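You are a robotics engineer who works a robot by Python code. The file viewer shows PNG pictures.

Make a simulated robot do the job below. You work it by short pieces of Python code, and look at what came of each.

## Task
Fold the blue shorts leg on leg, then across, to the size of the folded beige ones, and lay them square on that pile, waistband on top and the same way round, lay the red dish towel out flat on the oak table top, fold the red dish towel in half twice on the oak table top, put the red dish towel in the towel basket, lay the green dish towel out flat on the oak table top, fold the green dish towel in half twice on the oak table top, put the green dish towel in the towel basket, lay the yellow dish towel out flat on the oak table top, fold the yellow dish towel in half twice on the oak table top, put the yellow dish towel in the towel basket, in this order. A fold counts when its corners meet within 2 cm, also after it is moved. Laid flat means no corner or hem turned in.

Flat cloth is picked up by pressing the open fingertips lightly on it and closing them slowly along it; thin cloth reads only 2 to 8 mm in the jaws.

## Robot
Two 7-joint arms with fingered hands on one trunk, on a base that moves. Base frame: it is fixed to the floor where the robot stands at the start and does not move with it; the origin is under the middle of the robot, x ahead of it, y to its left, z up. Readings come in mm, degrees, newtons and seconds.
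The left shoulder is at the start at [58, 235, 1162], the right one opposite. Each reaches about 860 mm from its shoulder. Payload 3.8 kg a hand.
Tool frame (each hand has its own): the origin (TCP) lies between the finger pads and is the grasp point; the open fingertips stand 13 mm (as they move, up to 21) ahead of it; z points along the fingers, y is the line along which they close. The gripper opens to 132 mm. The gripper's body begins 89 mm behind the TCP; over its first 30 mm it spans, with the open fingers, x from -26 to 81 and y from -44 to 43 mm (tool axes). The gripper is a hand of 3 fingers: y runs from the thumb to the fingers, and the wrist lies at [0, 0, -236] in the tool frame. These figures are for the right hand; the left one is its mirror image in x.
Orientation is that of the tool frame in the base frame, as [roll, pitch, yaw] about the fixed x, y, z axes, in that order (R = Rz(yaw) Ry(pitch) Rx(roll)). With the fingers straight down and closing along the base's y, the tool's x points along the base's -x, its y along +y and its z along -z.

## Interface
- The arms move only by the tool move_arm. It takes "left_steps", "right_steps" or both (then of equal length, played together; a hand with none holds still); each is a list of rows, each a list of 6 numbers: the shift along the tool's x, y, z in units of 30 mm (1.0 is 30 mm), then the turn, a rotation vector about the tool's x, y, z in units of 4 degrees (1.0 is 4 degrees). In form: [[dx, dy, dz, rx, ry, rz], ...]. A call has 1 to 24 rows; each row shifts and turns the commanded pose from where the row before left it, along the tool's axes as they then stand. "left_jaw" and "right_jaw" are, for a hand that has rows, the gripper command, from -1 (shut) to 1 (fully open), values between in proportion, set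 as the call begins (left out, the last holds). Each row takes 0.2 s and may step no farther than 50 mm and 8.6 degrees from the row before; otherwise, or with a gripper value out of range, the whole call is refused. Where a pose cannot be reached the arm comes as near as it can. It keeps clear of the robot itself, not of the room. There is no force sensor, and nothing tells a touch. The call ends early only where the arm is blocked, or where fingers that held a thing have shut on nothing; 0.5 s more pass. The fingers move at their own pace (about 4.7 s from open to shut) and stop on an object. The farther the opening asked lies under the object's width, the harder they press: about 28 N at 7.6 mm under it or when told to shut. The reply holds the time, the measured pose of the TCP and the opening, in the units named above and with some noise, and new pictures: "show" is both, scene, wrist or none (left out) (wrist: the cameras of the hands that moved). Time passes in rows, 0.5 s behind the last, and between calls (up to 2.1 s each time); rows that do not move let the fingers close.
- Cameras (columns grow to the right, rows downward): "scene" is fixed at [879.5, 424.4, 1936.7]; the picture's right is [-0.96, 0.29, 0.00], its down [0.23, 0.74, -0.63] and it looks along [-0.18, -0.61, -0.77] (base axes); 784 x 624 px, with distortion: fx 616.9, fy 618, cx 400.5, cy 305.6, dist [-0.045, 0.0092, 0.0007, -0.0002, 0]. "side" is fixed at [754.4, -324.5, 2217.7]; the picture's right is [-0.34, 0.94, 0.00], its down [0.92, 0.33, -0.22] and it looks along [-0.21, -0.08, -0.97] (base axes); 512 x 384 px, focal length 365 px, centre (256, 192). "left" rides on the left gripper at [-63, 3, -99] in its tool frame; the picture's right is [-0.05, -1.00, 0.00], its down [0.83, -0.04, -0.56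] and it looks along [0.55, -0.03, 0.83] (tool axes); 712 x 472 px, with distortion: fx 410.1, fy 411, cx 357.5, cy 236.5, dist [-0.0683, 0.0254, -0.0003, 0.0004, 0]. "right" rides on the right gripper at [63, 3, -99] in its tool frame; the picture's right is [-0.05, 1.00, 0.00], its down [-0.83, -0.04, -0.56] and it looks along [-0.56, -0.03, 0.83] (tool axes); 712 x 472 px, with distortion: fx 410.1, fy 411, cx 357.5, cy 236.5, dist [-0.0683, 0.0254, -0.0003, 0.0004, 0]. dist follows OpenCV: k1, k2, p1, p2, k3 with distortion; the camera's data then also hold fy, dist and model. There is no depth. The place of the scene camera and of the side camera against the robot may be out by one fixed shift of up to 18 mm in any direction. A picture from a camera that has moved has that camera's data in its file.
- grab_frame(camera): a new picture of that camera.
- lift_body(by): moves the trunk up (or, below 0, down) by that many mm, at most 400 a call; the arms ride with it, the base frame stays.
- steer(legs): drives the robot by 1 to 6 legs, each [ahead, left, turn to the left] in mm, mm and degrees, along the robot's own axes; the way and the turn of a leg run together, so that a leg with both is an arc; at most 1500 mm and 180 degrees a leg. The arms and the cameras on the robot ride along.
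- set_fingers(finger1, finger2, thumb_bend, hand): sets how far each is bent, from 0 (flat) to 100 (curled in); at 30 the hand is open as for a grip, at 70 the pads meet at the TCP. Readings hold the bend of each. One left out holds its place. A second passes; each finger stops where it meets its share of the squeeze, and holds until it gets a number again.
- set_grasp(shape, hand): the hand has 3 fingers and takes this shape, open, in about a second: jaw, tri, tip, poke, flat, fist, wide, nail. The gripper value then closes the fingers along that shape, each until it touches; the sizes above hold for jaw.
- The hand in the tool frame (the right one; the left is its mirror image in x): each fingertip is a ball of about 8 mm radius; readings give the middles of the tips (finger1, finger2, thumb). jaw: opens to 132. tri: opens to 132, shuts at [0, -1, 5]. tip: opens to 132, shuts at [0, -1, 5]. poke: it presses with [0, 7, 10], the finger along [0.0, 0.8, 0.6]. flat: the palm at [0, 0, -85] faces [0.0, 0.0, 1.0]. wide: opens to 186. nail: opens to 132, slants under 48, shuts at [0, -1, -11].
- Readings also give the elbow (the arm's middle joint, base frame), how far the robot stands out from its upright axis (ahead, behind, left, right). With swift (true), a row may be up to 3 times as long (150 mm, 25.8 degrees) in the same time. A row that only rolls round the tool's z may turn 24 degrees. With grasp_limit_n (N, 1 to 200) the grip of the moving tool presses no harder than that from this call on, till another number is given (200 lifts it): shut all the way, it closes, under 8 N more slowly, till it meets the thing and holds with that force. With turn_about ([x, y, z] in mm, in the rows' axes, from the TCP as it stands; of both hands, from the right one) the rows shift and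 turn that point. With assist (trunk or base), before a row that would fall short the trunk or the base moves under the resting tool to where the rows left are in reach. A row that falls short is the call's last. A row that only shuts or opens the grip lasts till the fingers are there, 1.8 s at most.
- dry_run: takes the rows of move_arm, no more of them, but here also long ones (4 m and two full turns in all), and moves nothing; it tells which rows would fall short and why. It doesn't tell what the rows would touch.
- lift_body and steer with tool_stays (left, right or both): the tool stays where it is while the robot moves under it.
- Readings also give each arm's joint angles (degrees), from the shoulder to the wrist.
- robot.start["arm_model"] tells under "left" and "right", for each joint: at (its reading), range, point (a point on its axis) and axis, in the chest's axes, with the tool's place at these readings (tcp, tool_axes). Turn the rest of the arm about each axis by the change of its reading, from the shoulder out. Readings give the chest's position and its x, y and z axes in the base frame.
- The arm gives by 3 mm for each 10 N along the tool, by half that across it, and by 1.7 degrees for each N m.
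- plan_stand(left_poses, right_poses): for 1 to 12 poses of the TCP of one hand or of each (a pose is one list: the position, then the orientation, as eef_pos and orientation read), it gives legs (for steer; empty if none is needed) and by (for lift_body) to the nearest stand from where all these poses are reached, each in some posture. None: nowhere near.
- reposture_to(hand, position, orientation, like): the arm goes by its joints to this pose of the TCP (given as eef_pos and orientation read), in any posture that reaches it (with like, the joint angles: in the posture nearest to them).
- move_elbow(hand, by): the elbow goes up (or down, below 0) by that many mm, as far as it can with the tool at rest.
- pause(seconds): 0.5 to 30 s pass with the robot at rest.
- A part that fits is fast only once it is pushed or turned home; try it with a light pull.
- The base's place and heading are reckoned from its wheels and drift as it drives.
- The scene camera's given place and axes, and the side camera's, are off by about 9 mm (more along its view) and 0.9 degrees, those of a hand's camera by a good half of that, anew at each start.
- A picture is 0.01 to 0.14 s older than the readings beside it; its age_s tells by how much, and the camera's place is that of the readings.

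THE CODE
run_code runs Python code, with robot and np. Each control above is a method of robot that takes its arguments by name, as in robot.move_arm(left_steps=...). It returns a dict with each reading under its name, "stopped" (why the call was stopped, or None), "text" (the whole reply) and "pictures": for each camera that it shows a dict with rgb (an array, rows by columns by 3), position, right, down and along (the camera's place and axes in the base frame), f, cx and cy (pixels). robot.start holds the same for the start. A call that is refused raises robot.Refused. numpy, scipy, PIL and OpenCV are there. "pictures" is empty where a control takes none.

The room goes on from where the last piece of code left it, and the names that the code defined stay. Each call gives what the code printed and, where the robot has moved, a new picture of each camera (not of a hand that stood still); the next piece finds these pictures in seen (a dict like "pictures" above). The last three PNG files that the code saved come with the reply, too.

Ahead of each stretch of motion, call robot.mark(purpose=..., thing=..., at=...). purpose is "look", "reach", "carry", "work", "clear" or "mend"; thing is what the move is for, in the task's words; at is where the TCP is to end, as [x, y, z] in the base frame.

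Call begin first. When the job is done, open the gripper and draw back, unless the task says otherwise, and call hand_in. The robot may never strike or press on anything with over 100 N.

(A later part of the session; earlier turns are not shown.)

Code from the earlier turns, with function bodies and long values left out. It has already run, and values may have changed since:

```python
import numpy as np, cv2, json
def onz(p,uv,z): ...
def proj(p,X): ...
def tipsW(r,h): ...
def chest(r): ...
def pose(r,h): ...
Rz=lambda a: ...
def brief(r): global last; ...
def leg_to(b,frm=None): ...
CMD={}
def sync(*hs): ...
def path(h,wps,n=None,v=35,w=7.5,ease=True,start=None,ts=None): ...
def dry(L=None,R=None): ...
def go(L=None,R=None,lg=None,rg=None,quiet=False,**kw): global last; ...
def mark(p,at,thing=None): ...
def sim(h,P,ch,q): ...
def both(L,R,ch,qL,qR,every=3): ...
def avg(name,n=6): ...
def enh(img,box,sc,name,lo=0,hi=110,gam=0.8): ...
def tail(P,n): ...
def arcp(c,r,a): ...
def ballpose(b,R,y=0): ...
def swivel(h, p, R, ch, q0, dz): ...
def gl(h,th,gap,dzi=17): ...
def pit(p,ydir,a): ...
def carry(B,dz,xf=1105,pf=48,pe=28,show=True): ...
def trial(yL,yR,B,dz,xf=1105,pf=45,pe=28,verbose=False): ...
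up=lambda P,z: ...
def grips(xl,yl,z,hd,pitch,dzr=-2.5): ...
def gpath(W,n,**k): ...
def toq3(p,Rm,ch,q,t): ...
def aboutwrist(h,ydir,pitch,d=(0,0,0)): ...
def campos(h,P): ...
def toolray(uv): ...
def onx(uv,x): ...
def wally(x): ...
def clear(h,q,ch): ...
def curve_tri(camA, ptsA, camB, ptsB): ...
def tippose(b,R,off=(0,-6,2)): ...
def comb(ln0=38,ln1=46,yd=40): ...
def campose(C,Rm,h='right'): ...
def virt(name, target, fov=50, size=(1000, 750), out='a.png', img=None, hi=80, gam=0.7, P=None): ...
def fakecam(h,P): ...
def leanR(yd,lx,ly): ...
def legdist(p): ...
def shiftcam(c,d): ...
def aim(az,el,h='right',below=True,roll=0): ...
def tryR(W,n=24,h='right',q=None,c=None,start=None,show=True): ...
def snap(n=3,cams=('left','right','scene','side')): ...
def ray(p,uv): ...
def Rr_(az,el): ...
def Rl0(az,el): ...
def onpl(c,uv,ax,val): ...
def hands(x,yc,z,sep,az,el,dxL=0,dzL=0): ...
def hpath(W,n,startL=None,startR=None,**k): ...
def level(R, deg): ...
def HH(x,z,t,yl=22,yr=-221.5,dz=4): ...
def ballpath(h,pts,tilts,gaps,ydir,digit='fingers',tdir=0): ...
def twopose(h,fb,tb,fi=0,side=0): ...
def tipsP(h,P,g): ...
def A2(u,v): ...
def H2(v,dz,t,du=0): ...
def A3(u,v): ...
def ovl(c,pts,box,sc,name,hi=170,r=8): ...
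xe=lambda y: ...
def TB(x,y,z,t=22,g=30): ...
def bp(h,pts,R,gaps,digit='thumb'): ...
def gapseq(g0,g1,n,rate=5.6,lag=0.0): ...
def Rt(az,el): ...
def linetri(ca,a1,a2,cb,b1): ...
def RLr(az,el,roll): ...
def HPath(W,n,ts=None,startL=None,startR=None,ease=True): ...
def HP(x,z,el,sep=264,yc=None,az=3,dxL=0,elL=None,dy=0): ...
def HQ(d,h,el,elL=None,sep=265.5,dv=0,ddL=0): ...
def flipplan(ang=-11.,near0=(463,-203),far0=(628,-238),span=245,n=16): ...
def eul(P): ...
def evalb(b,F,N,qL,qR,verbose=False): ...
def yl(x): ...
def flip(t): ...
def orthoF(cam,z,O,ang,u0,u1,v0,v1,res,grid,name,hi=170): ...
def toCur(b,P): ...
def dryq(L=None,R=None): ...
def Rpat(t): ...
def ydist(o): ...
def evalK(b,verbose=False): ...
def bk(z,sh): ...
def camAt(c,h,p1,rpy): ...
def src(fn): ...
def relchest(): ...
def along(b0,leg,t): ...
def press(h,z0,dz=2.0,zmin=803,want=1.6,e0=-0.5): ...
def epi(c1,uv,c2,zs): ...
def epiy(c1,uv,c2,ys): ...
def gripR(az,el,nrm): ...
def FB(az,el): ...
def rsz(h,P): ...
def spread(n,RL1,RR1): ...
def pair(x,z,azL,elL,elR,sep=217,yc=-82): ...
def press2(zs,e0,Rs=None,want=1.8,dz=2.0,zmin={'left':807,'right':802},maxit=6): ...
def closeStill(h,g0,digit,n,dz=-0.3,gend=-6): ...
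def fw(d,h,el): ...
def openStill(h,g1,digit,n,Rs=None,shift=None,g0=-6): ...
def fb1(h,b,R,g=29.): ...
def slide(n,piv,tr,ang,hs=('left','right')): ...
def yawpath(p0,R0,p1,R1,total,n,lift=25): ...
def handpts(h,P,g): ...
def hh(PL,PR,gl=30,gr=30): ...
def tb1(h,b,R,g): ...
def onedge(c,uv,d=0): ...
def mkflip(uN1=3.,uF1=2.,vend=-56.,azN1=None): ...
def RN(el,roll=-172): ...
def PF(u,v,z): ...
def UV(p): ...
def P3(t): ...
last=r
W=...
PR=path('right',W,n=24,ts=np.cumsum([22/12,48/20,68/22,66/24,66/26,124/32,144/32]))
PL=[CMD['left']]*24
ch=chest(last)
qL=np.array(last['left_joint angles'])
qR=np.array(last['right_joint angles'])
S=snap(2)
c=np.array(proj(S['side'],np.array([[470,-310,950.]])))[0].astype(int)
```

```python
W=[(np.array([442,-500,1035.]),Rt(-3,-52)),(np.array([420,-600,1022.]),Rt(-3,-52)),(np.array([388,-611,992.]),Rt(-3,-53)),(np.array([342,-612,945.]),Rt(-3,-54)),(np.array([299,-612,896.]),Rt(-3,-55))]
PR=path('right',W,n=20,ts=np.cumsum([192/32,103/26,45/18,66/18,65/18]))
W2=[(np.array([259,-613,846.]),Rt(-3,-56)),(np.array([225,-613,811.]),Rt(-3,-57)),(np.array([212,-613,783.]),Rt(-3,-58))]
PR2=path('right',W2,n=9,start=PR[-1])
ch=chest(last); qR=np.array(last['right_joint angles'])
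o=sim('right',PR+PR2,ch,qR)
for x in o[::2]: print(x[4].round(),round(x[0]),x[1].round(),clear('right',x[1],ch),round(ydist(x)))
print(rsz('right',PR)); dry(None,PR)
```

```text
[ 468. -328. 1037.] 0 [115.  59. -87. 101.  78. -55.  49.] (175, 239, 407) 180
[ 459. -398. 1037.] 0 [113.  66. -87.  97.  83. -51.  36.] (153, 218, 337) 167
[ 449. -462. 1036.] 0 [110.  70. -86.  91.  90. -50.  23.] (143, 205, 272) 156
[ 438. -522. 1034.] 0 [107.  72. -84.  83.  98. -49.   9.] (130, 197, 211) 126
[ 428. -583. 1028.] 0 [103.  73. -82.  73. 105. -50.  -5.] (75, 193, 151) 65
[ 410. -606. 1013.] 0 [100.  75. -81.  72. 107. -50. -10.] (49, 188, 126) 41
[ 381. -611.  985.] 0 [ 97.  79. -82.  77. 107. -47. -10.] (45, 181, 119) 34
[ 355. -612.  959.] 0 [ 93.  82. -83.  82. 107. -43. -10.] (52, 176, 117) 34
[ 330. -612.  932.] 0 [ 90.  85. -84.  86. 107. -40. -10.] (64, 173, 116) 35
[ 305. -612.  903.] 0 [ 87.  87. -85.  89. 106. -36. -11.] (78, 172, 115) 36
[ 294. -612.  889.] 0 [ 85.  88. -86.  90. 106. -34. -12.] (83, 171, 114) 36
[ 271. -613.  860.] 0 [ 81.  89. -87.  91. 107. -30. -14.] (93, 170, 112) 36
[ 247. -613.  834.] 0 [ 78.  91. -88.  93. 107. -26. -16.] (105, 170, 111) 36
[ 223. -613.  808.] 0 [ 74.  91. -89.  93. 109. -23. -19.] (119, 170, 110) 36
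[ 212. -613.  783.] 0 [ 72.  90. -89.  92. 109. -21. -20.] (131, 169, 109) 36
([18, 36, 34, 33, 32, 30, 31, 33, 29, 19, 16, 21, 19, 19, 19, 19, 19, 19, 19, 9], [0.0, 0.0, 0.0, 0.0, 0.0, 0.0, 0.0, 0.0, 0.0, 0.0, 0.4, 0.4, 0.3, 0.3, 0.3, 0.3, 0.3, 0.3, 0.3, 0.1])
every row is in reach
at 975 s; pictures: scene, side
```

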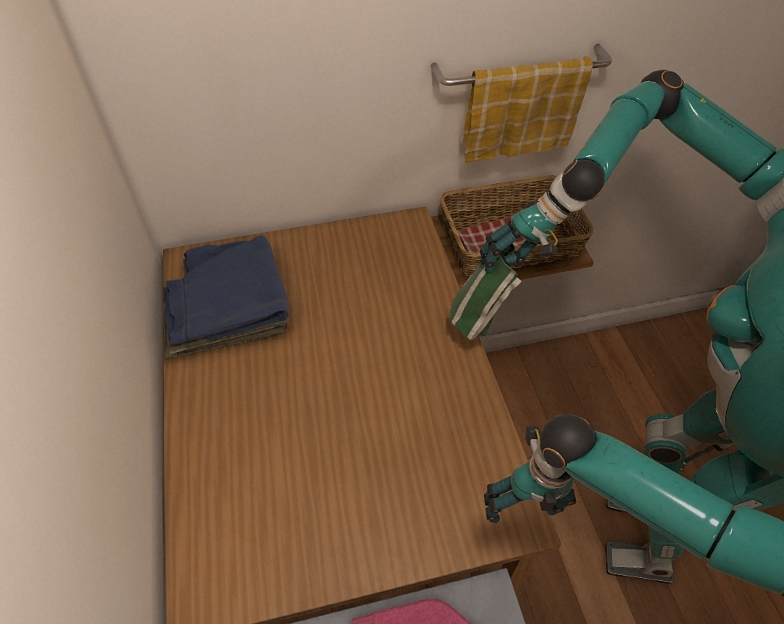

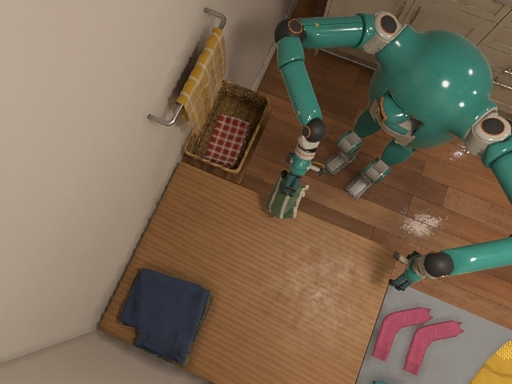

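```python
W=[(np.array([460,-490,1037.]),Rt(-3,-52)),(np.array([452,-590,1030.]),Rt(-3,-52)),(np.array([436,-611,1008.]),Rt(-3,-52)),(np.array([395,-612,982.]),Rt(-3,-53)),(np.array([345,-612,944.]),Rt(-3,-54)),(np.array([299,-612,896.]),Rt(-3,-55))]
PR=path('right',W,n=23,ts=np.cumsum([180/32,100/25,34/15,48/17,63/18,66/18]))
o=sim('right',PR,ch,qR)
print(min(clear('right',x[1],ch)[0] for x in o),min(ydist(x) for x in o),max(x[0] for x in o))
if dry(None,PR):
    go(None,PR,quiet=True)
    S=snap(2)
    enh(S['scene']['rgb'],(430,140,610,300),5,'a.png',hi=180)
    enh(S['side']['rgb'],(175,75,285,185),7,'b.png',hi=180)
```

```text
44 33.39107080751832 0.16380010259900088
every row is in reach
  err right [-0.8 -0.1 -1. ] [ 0.3 -0.1 -0.2] gap 0.0 tipz [894.9 895.  888.1]
at 981 s; pictures: scene, right, side, a.png, b.png
```

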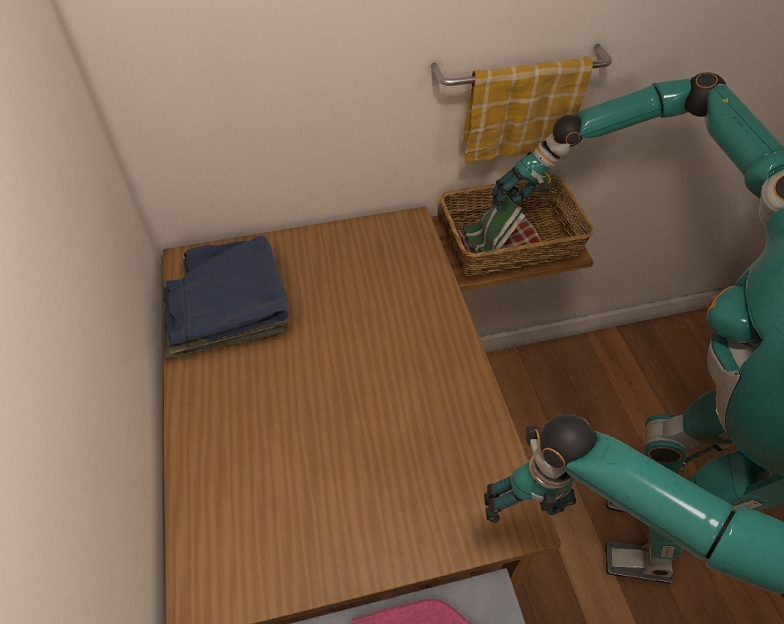

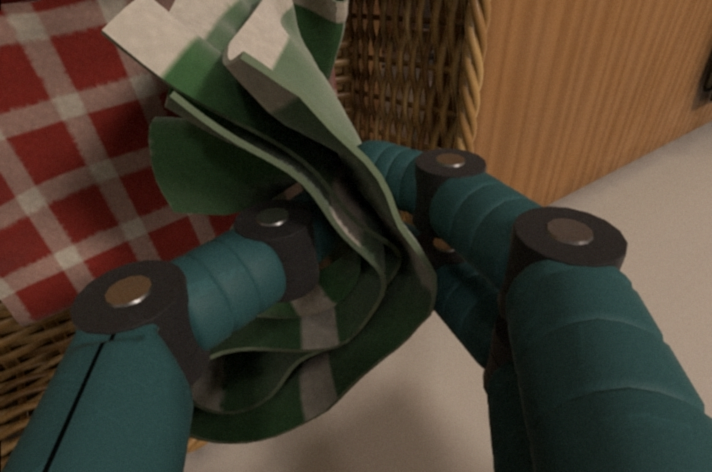

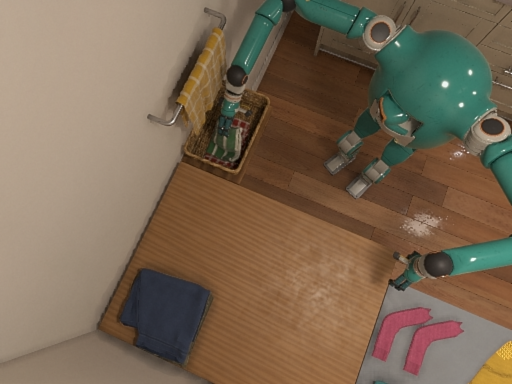

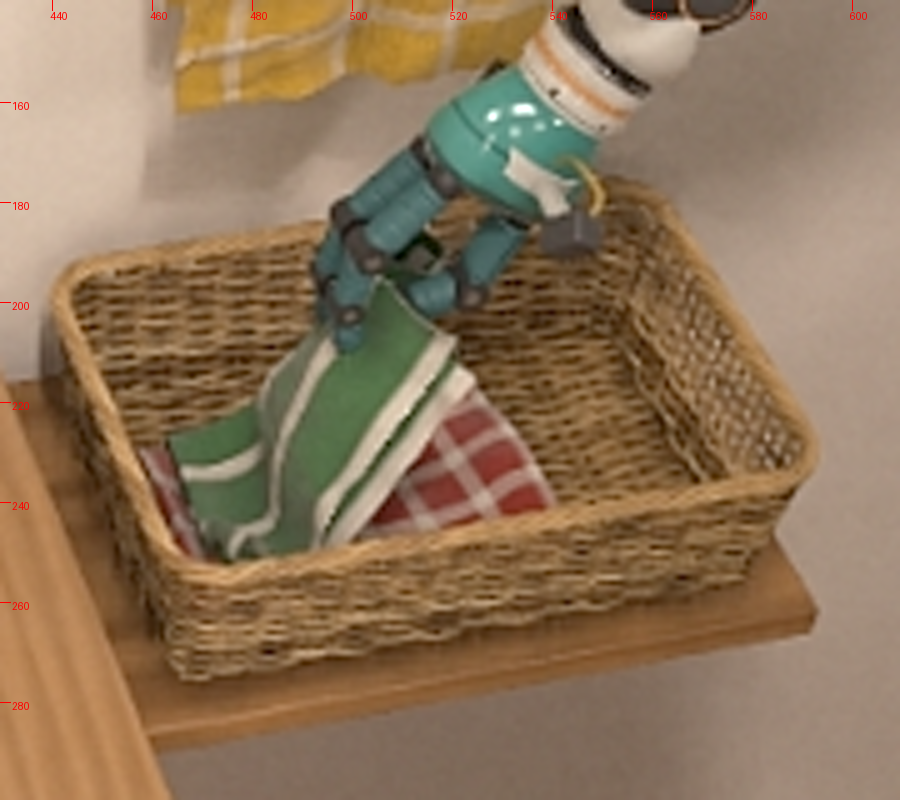

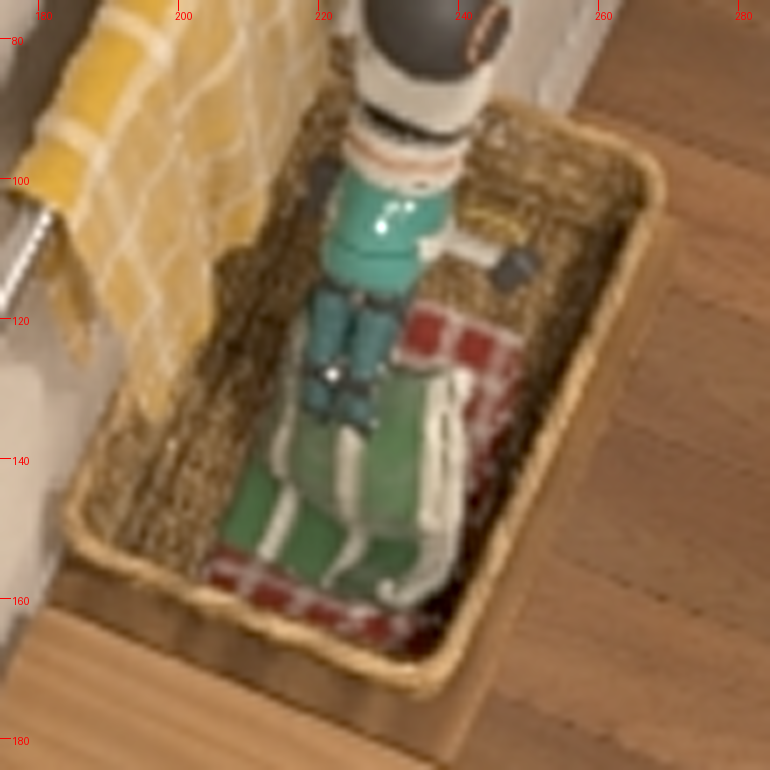

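```python
W2=[(np.array([259,-613,850.]),Rt(-3,-56)),(np.array([222,-613,814.]),Rt(-3,-57)),(np.array([206,-613,786.]),Rt(-3,-58))]
PR2=path('right',W2,n=11)
if dry(None,PR2):
    go(None,PR2,quiet=True)
    S=snap(3)
    enh(S['scene']['rgb'],(430,140,610,300),5,'a.png',hi=180)
    enh(S['side']['rgb'],(175,75,285,185),7,'b.png',hi=180)
    enh(S['right']['rgb'],(0,0,712,472),1.4,'c.png',hi=130)
```

```text
every row is in reach
  err right [-0.7  0.  -0.7] [-0.1  0.1  0.2] gap 0.0 tipz [784.5 784.7 778.5]
at 984 s; pictures: scene, right, side, a.png, b.png, c.png
```

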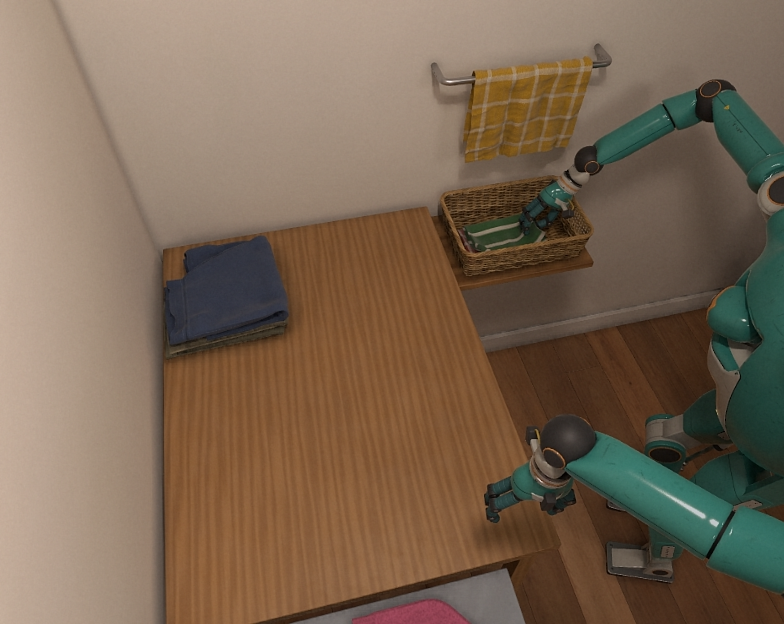

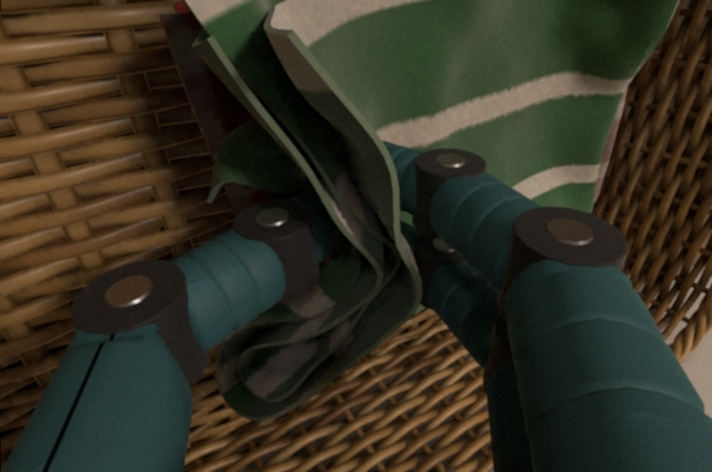

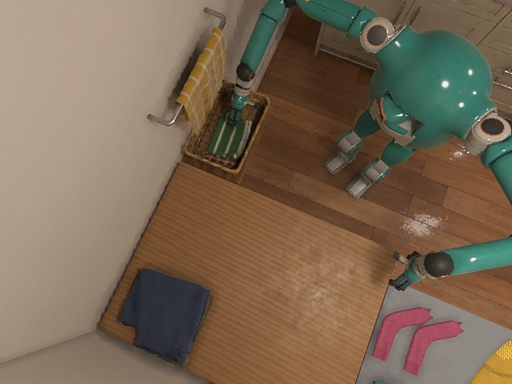

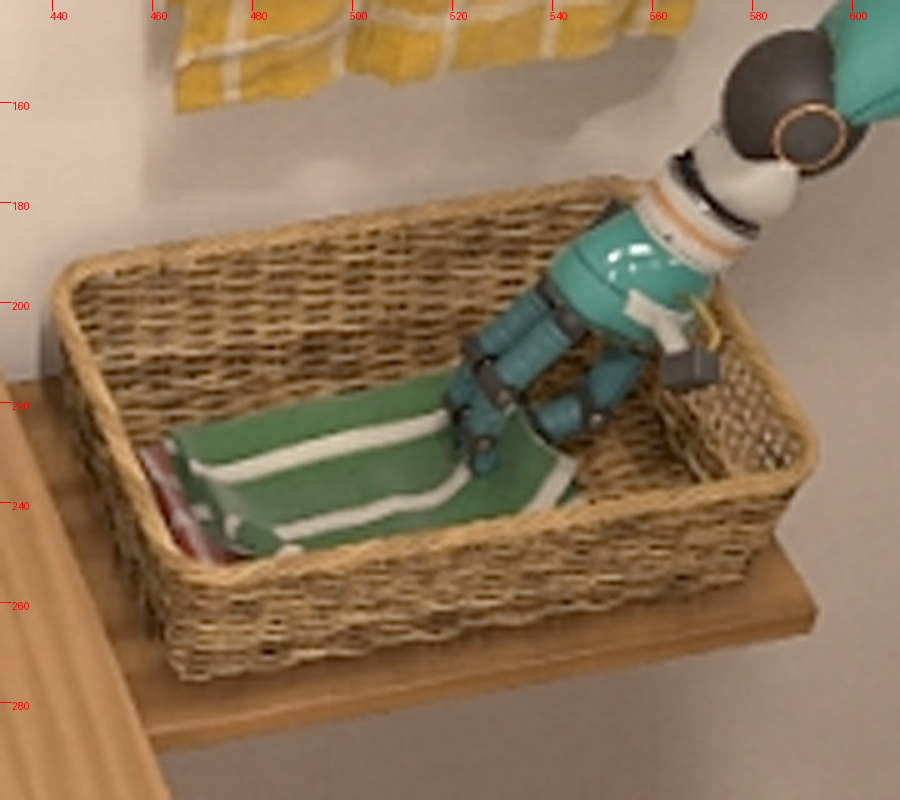

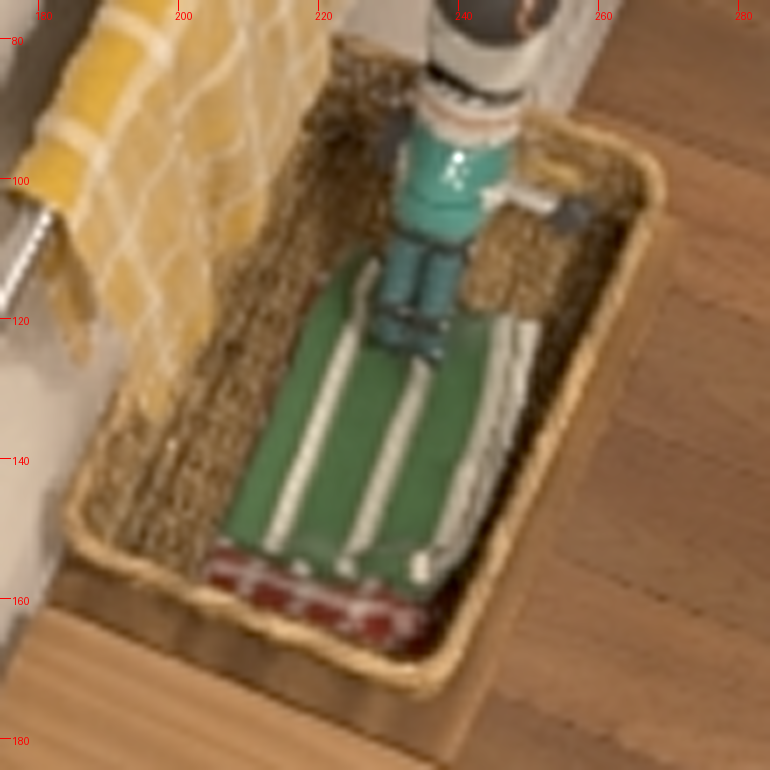

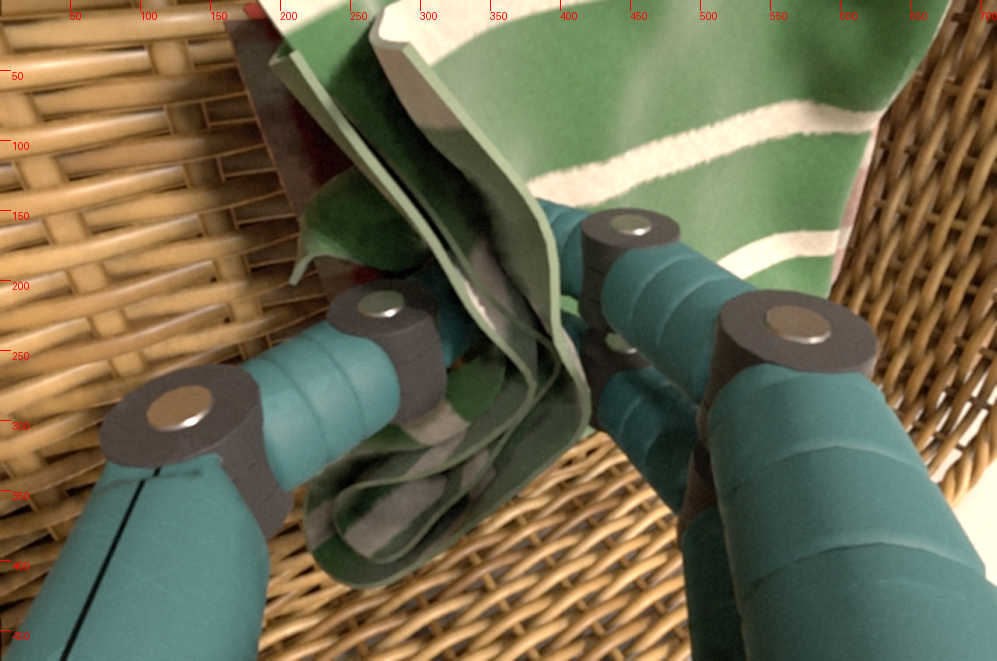

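```python
S=snap(6,('right',))
enh(S['right']['rgb'],(150,0,400,260),3.6,'c.png',hi=70,gam=0.7)
c=S['right']; print(c['position'].round())
for uv in [(208,201),(214,170),(235,125),(196,42),(208,38),(290,32)]:
    print(uv,[np.round(onz(c,uv,z)) for z in (750,760,770,785)])
```

```text
[ 163. -552.  870.]
(208, 201) [array([ 176., -612.,  750.]), array([ 175., -607.,  760.]), array([ 174., -602.,  770.]), array([ 172., -594.,  785.])]
(214, 170) [array([ 180., -603.,  750.]), array([ 179., -598.,  760.]), array([ 177., -594.,  770.]), array([ 175., -588.,  785.])]
(235, 125) [array([ 190., -591.,  750.]), array([ 188., -588.,  760.]), array([ 185., -585.,  770.]), array([ 182., -580.,  785.])]
(196, 42) [array([ 185., -567.,  750.]), array([ 183., -566.,  760.]), array([ 181., -565.,  770.]), array([ 179., -563.,  785.])]
(208, 38) [array([ 188., -567.,  750.]), array([ 186., -566.,  760.]), array([ 184., -565.,  770.]), array([ 181., -563.,  785.])]
(290, 32) [array([ 212., -569.,  750.]), array([ 208., -568.,  760.]), array([ 204., -566.,  770.]), array([ 197., -564.,  785.])]
at 984 s; pictures: c.png
```

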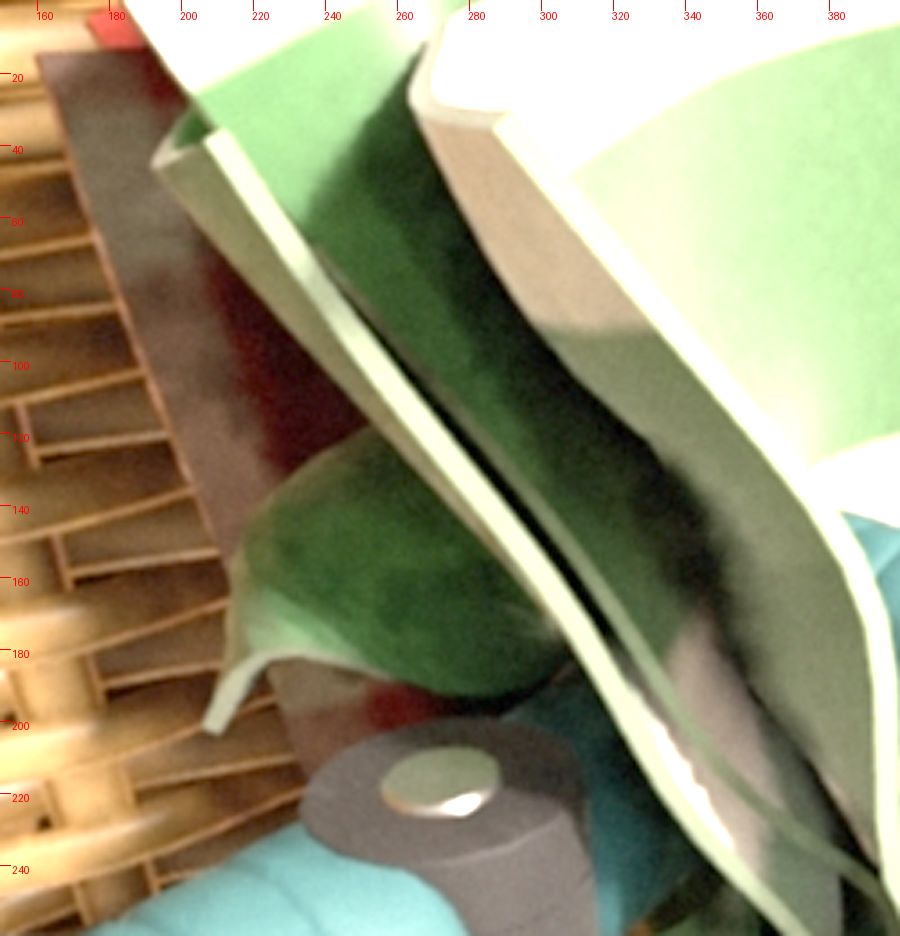

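```python
def flipW(y=-613,e1=-112):
    up_=[(np.array([218,y,815.]),Rt(-3,-60)),(np.array([243,y,870.]),Rt(-3,-66)),(np.array([250,y,925.]),Rt(-3,-75)),(np.array([215,y,957.]),Rt(-3,-84)),(np.array([160,y,950.]),Rt(-3,-90))]
    dn=[(np.array([158,y,922.]),Rt(-3,-92)),(np.array([200,y,908.]),Rt(-3,-96)),(np.array([250,y,886.]),Rt(-3,-101)),(np.array([296,y,846.]),Rt(-3,-106)),(np.array([326,y,808.]),Rt(-3,e1+2)),(np.array([340,y,788.]),Rt(-3,e1))]
    return up_,dn
up_,dn=flipW()
PU=path('right',up_,n=16); PD=path('right',dn,n=18,start=PU[-1])
b0=np.array(last['robot x, y, heading']); ch0=chest(last)
def chMove(b,b0=None,ch=None):
    b0=np.array(last['robot x, y, heading']) if b0 is None else b0; ch=ch or chest(last)
    Q=Rz(b[2]-b0[2]); return np.array([b[0],b[1],0])+Q@(ch[0]-np.array([b0[0],b0[1],0])),Q@ch[1]
for b in [b0,np.array([65,20,-29.2]),np.array([100,10,-40.])]:
    print('base',b)
    q=np.array(last['right_joint angles'])
    for t in np.linspace(0,1,8): 
        ch=chMove(b0+(b-b0)*t); q=sim('right',[CMD['right']],ch,q)[0][1]
    o=sim('right',PU+PD,ch,q)
    for x in o[::3]: print(x[4].round(),round(x[0]),x[1].round(),x[2].round(),clear('right',x[1],ch),round(ydist(x)))
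```

```text
base [-34.3  28.8 -29.2]
[ 209. -613.  794.] 0 [ 71.  92. -87.  94. 108. -23. -19.] [-145. -527. 1168.] (127, 170, 109) 36
[ 230. -613.  839.] 0 [ 79.  92. -86.  93. 104. -35. -13.] [-133. -527. 1184.] (95, 170, 110) 35
[ 246. -613.  887.] 0 [ 87.  90. -84.  90. 104. -50.  -9.] [-114. -527. 1196.] (70, 172, 111) 34
[ 247. -613.  935.] 0 [ 95.  86. -83.  84. 104. -67.  -9.] [ -89. -525. 1210.] (39, 175, 111) 32
[ 203. -613.  957.] 0 [ 98.  89. -84.  85. 104. -79.  -9.] [-100. -523. 1222.] (31, 176, 108) 30
[ 160. -613.  950.] 0 [ 98.  93. -85.  89. 104. -81.  -9.] [-122. -522. 1225.] (30, 177, 106) 29
[ 162. -613.  918.] 0 [ 95.  89. -87.  87. 102. -80.  -9.] [-105. -525. 1214.] (41, 175, 106) 28
[ 211. -613.  904.] 0 [ 97.  77. -88.  74. 102. -84. -10.] [ -38. -522. 1196.] (50, 181, 109) 28
[ 253. -613.  884.] 0 [ 97.  64. -89.  58. 102. -88. -13.] [  27. -504. 1174.] (65, 202, 111) 27
[ 288. -613.  854.] 0 [ 96.  48. -91.  33. 101. -92. -22.] [  98. -462. 1137.] (91, 248, 113) 26
[ 318. -613.  819.] 18 [ 94.  35. -91.  11.  99. -91. -31.] [ 146. -411. 1099.] (128, 302, 131) 42
[ 340. -613.  788.] 40 [ 92.  32. -90.  11.  96. -87. -29.] [ 150. -401. 1085.] (162, 312, 150) 57
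base [ 65.   20.  -29.2]
[ 209. -613.  794.] 0 [ 58. 105. -84. 104. 125. -16. -39.] [-108. -517. 1205.] (115, 182, 109) 36
[ 230. -613.  839.] 0 [ 66. 106. -81. 105. 111. -28. -22.] [-107. -515. 1218.] (90, 185, 110) 34
[ 246. -613.  887.] 0 [ 73. 106. -77. 104. 106. -45. -14.] [ -99. -516. 1224.] (69, 184, 111) 33
[ 247. -613.  935.] 0 [ 80. 103. -72. 101. 105. -64. -10.] [ -85. -520. 1226.] (39, 181, 111) 32
[ 203. -613.  957.] 0 [ 83. 106. -71. 101. 105. -76. -11.] [ -95. -514. 1235.] (31, 186, 108) 30
[ 160. -613.  950.] 0 [ 81. 110. -73. 104. 105. -78. -13.] [-113. -505. 1243.] (30, 193, 106) 29
[ 162. -613.  918.] 0 [ 79. 106. -75. 102. 103. -77. -11.] [ -98. -514. 1231.] (41, 185, 106) 28
[ 211. -613.  904.] 0 [ 82.  94. -74.  94.  99. -84.  -7.] [ -40. -533. 1202.] (50, 170, 109) 28
[ 253. -613.  884.] 0 [ 84.  83. -75.  84.  96. -89.  -6.] [  16. -538. 1177.] (65, 168, 111) 27
[ 288. -613.  854.] 0 [ 85.  72. -77.  72.  94. -91.  -8.] [  70. -531. 1151.] (90, 177, 113) 26
[ 318. -613.  819.] 0 [ 86.  61. -80.  57.  92. -92. -12.] [ 125. -512. 1122.] (121, 199, 115) 27
[ 340. -613.  788.] 0 [ 86.  49. -82.  38.  91. -93. -19.] [ 177. -479. 1093.] (154, 235, 116) 37
base [100.  10. -40.]
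[ 209. -613.  794.] 0 [ 68.  95. -85. 102. 111. -23. -30.] [-131. -509. 1177.] (128, 189, 108) 36
[ 230. -613.  839.] 0 [ 76.  96. -84. 103. 104. -35. -19.] [-122. -510. 1192.] (98, 188, 110) 35
[ 246. -613.  887.] 0 [ 84.  94. -82. 102. 103. -50. -13.] [-107. -513. 1203.] (71, 186, 111) 34
[ 247. -613.  935.] 0 [ 92.  92. -80.  99. 103. -67. -10.] [ -86. -517. 1214.] (39, 183, 111) 32
[ 203. -613.  957.] 0 [ 96.  94. -80.  99. 103. -78. -11.] [ -96. -512. 1225.] (31, 187, 108) 30
[ 160. -613.  950.] 0 [ 95.  98. -81. 101. 103. -81. -13.] [-116. -505. 1229.] (30, 194, 106) 29
[ 162. -613.  918.] 0 [ 92.  94. -83. 100. 100. -79. -11.] [-100. -513. 1218.] (41, 187, 106) 28
[ 211. -613.  904.] 0 [ 94.  83. -84.  91.  98. -84.  -8.] [ -39. -528. 1201.] (50, 175, 109) 28
[ 253. -613.  884.] 0 [ 95.  72. -86.  81.  97. -87.  -8.] [  20. -530. 1182.] (65, 176, 111) 27
[ 288. -613.  854.] 0 [ 95.  61. -87.  68.  96. -89. -10.] [  76. -522. 1158.] (90, 187, 113) 26
[ 318. -613.  819.] 0 [ 94.  49. -89.  52.  96. -91. -15.] [ 132. -500. 1128.] (122, 212, 115) 27
[ 340. -613.  788.] 0 [ 92.  35. -90.  28.  95. -92. -24.] [ 191. -457. 1092.] (155, 258, 116) 37
at 984 s; pictures: none, as the robot has not moved
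```

```python
lg=leg_to((65,22,-29.2)); print(lg)
mark('mend',[316,-613,788])
keep=CMD['right']
r=robot.steer(legs=[lg],tool_stays='right'); last=r; sync(); brief(r)
print(pose(r,'right')[0]-keep[0], r['right_fingertips'])
```

```text
[89.99860795503548, 42.508594027041454, 0.0]
t 987.2 stopped None base [61.9, 21.6, -28.9] chest [76.7, 15.9, 1145.9] trunk [-441.0, 40.0]
  left [683.9, 131.6, 959.9] [175.2, 0.1, 75.4] gap 79.2 q [ 106.   91.  -91.  101.  -80.   77. -135.] el [ 489.  375. 1239.]
  right [208.7, -611.3, 785.6] [148.0, -0.1, 87.4] gap 0.0 q [ 54. 104. -81. 103. 129. -15. -44.] el [-106. -516. 1199.]
[ 2.7  1.7 -0.4] [[11.6, 7.9, 5.8], [-11.5, 9.2, 6.4], [-0.5, -5.6, 4.5]]
at 987 s; pictures: scene, right, left, side
```

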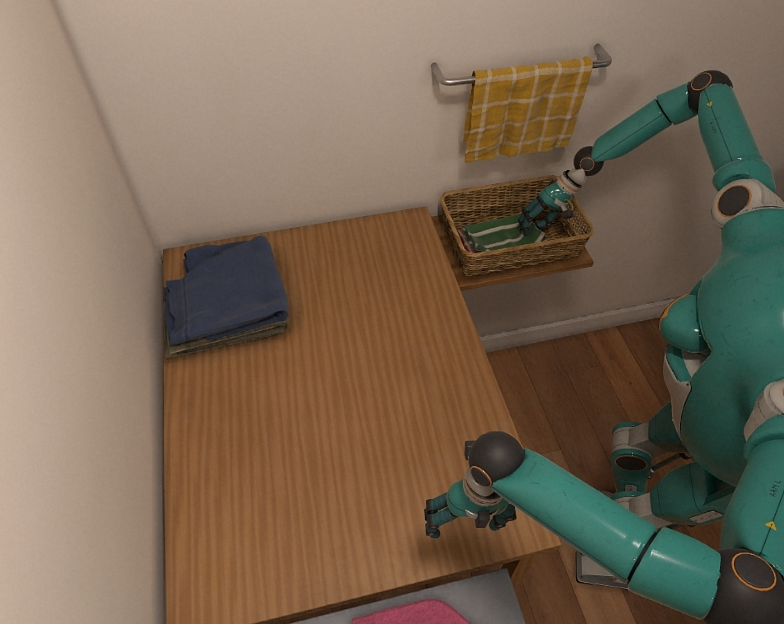

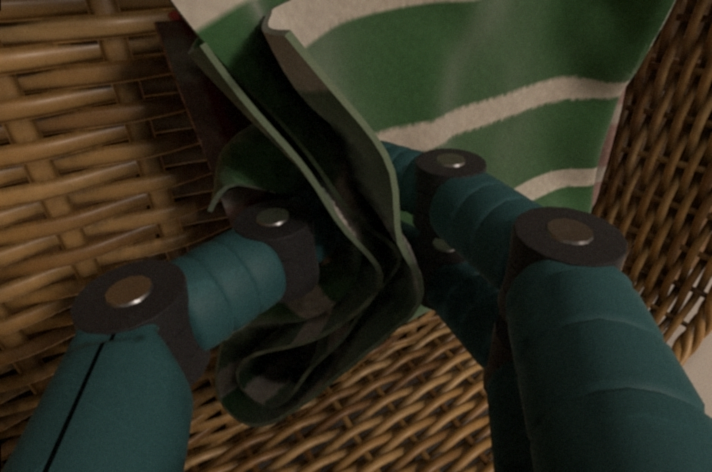

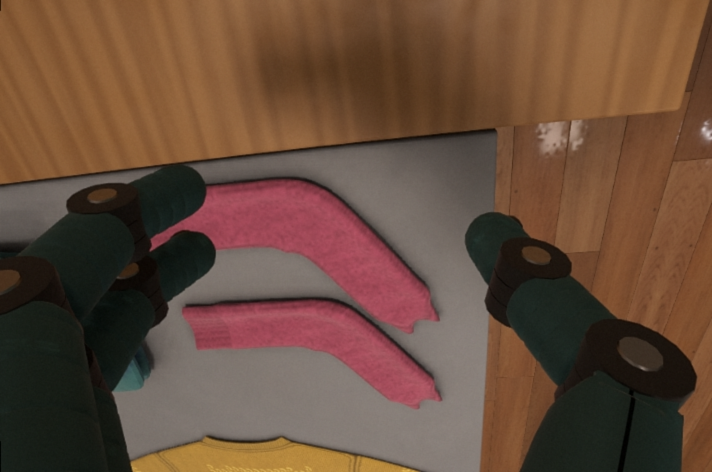

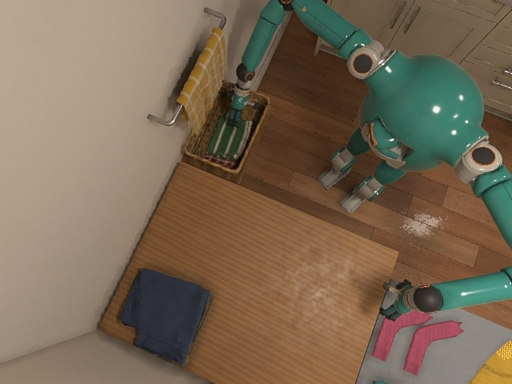

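```python
up_=[(np.array([220,-611,815.]),Rt(-3,-60)),(np.array([245,-608,870.]),Rt(-3,-66)),(np.array([252,-604,930.]),Rt(-3,-75)),(np.array([215,-603,968.]),Rt(-3,-84)),(np.array([150,-604,955.]),Rt(-3,-90))]
PU=path('right',up_,n=18)
ch=chest(last); o=sim('right',PU,ch,np.array(last['right_joint angles']))
print(min(clear('right',x[1],ch)[0] for x in o),min(ydist(x) for x in o),max(x[0] for x in o),rsz('right',PU))
if dry(None,PU):
    go(None,PU,quiet=True)
    S=snap(3)
    enh(S['scene']['rgb'],(450,110,630,280),5,'a.png',hi=180)
    enh(S['side']['rgb'],(175,65,285,175),7,'b.png',hi=180)
    enh(S['right']['rgb'],(0,0,712,472),1.4,'c.png',hi=110)
```

```text
38 36.355989940881756 0.19552449119546575 ([8, 16, 16, 16, 16, 16, 16, 17, 16, 15, 15, 19, 17, 14, 15, 16, 18, 10], [0.5, 1.0, 1.3, 1.6, 1.6, 1.6, 2.2, 2.4, 2.4, 2.4, 2.7, 2.7, 2.7, 1.9, 1.4, 1.4, 1.4, 0.7])
every row is in reach
  err right [ 0.1 -0.1 -0.2] [-0. -0.  0.] gap 0.0 tipz [949.  948.4 950.3]
at 992 s; pictures: scene, right, side, a.png, b.png, c.png
```

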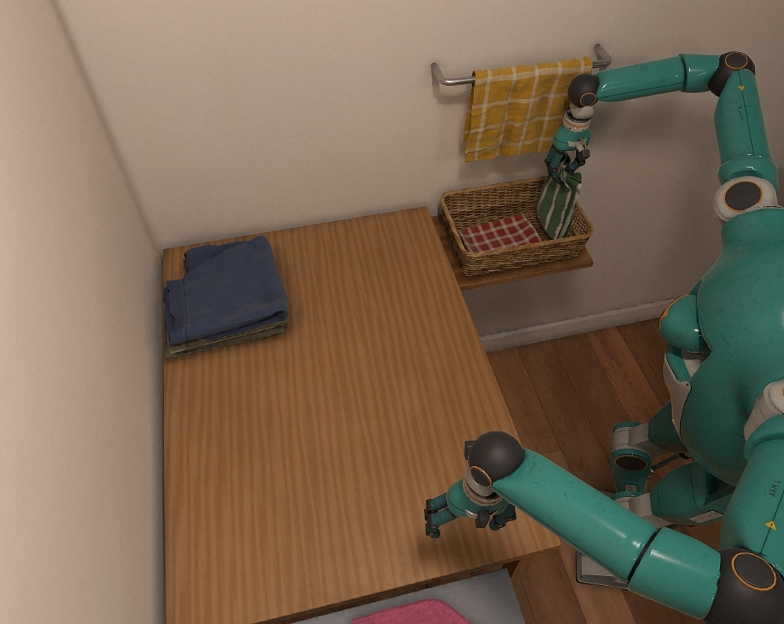

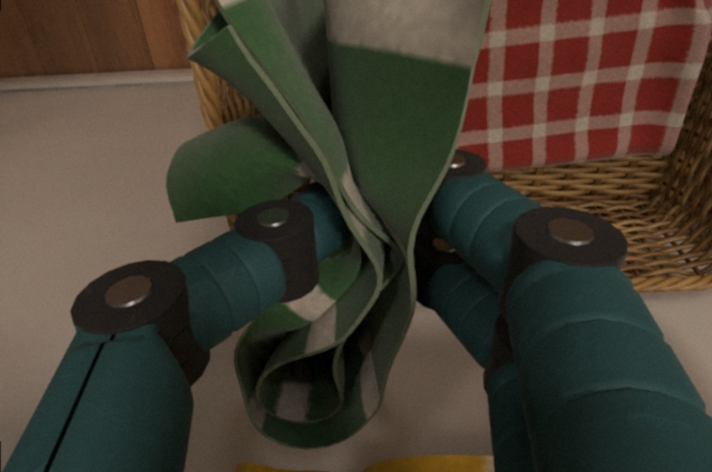

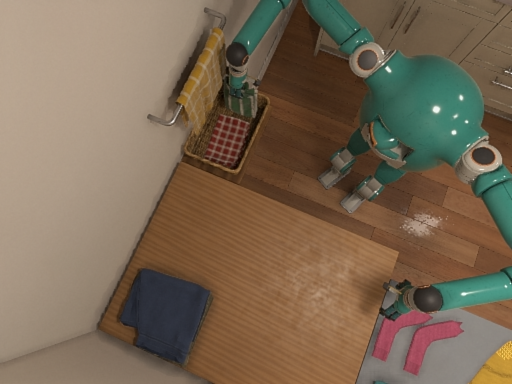

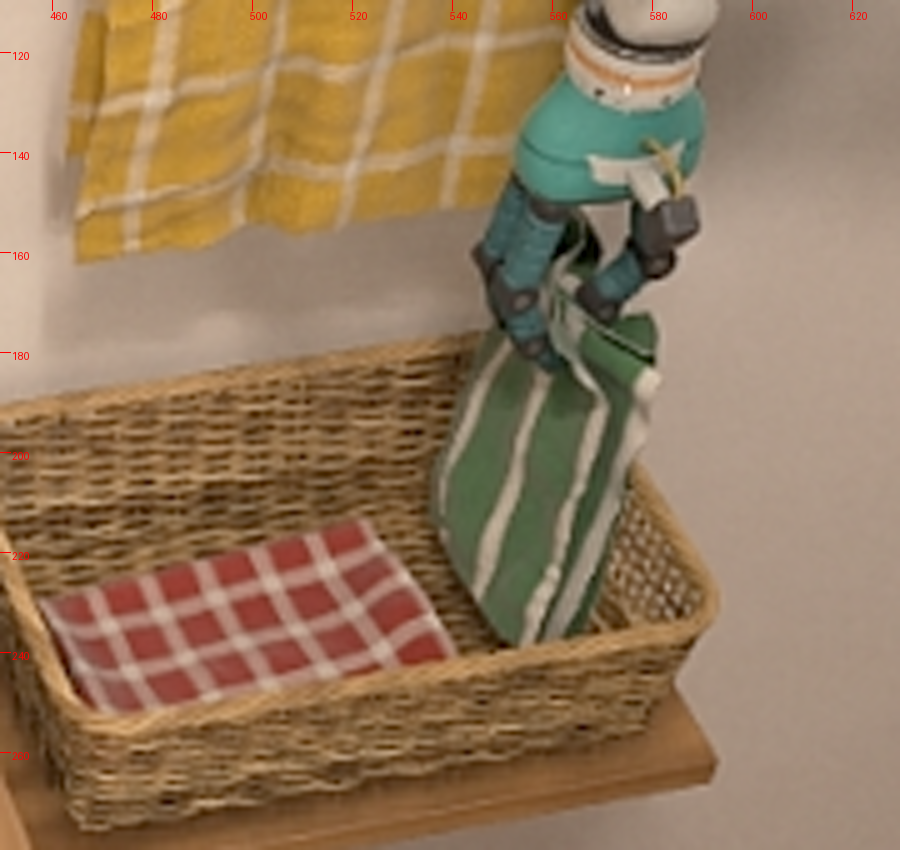

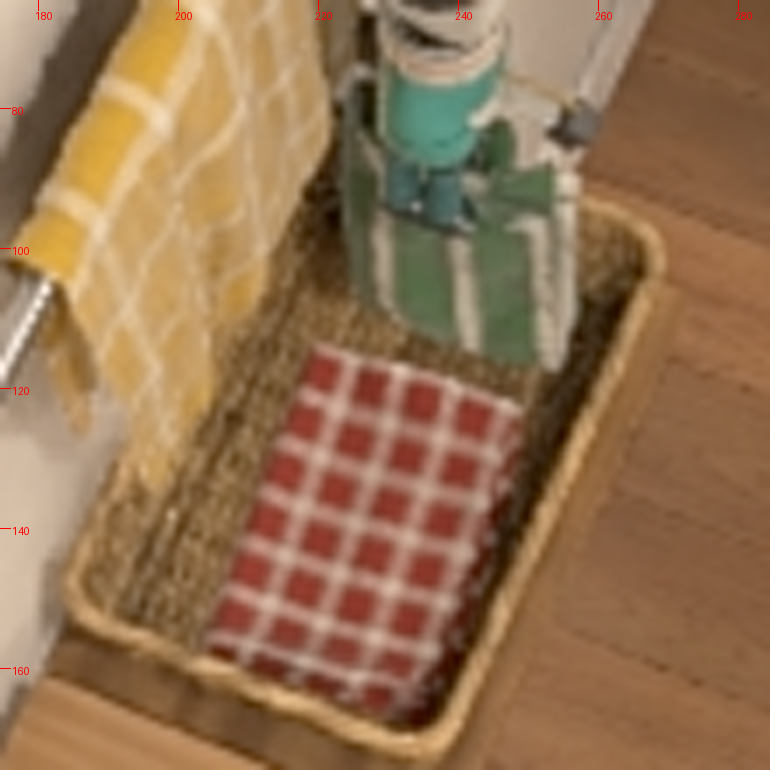

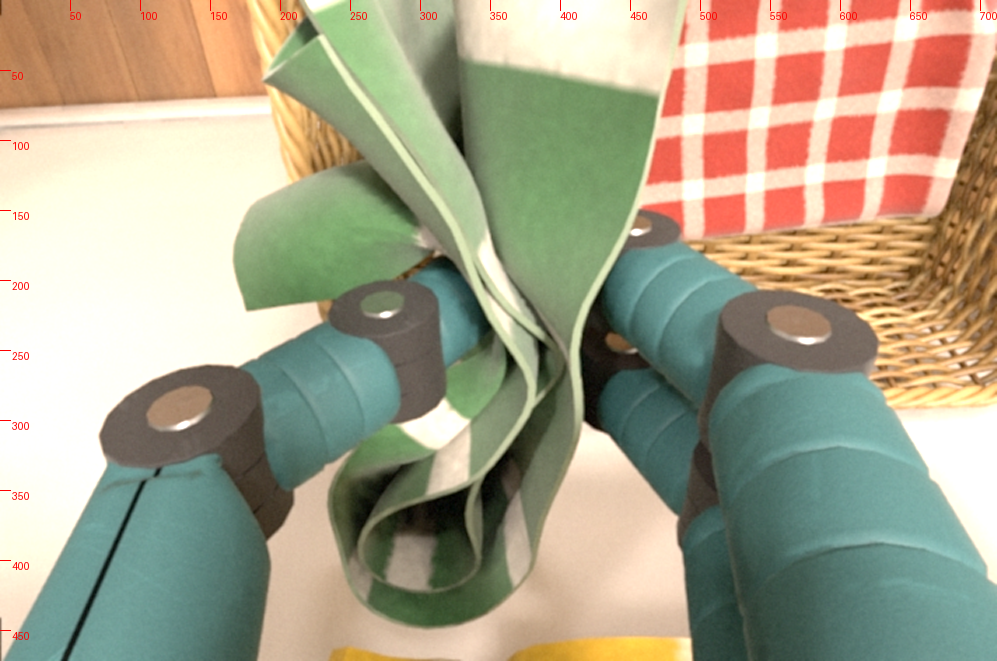

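```python
dn=[(np.array([150,-609,922.]),Rt(-3,-91)),(np.array([192,-612,902.]),Rt(-3,-96)),(np.array([236,-613,874.]),Rt(-3,-102)),(np.array([274,-613,843.]),Rt(-3,-108)),(np.array([300,-613,816.]),Rt(-3,-112))]
PD=path('right',dn,n=16)
o=sim('right',PD,ch,np.array(last['right_joint angles']))
print(min(clear('right',x[1],ch)[0] for x in o),min(ydist(x) for x in o),max(x[0] for x in o),o[-1][1].round())
if dry(None,PD):
    go(None,PD,quiet=True)
    S=snap(3)
    enh(S['scene']['rgb'],(430,130,610,290),5,'a.png',hi=180)
    enh(S['side']['rgb'],(175,75,285,185),7,'b.png',hi=180)
    enh(S['right']['rgb'],(0,0,712,472),1.4,'c.png',hi=110)
```

```text
37 24.598519728735283 0.1961029875805456 [ 83.  62. -76.  57.  89. -96. -12.]
every row is in reach
  err right [-0.2  0.   0. ] [-0.1 -0.2 -0.2] gap 0.0 tipz [807.7 807.4 813.9]
at 996 s; pictures: scene, right, side, a.png, b.png, c.png
```

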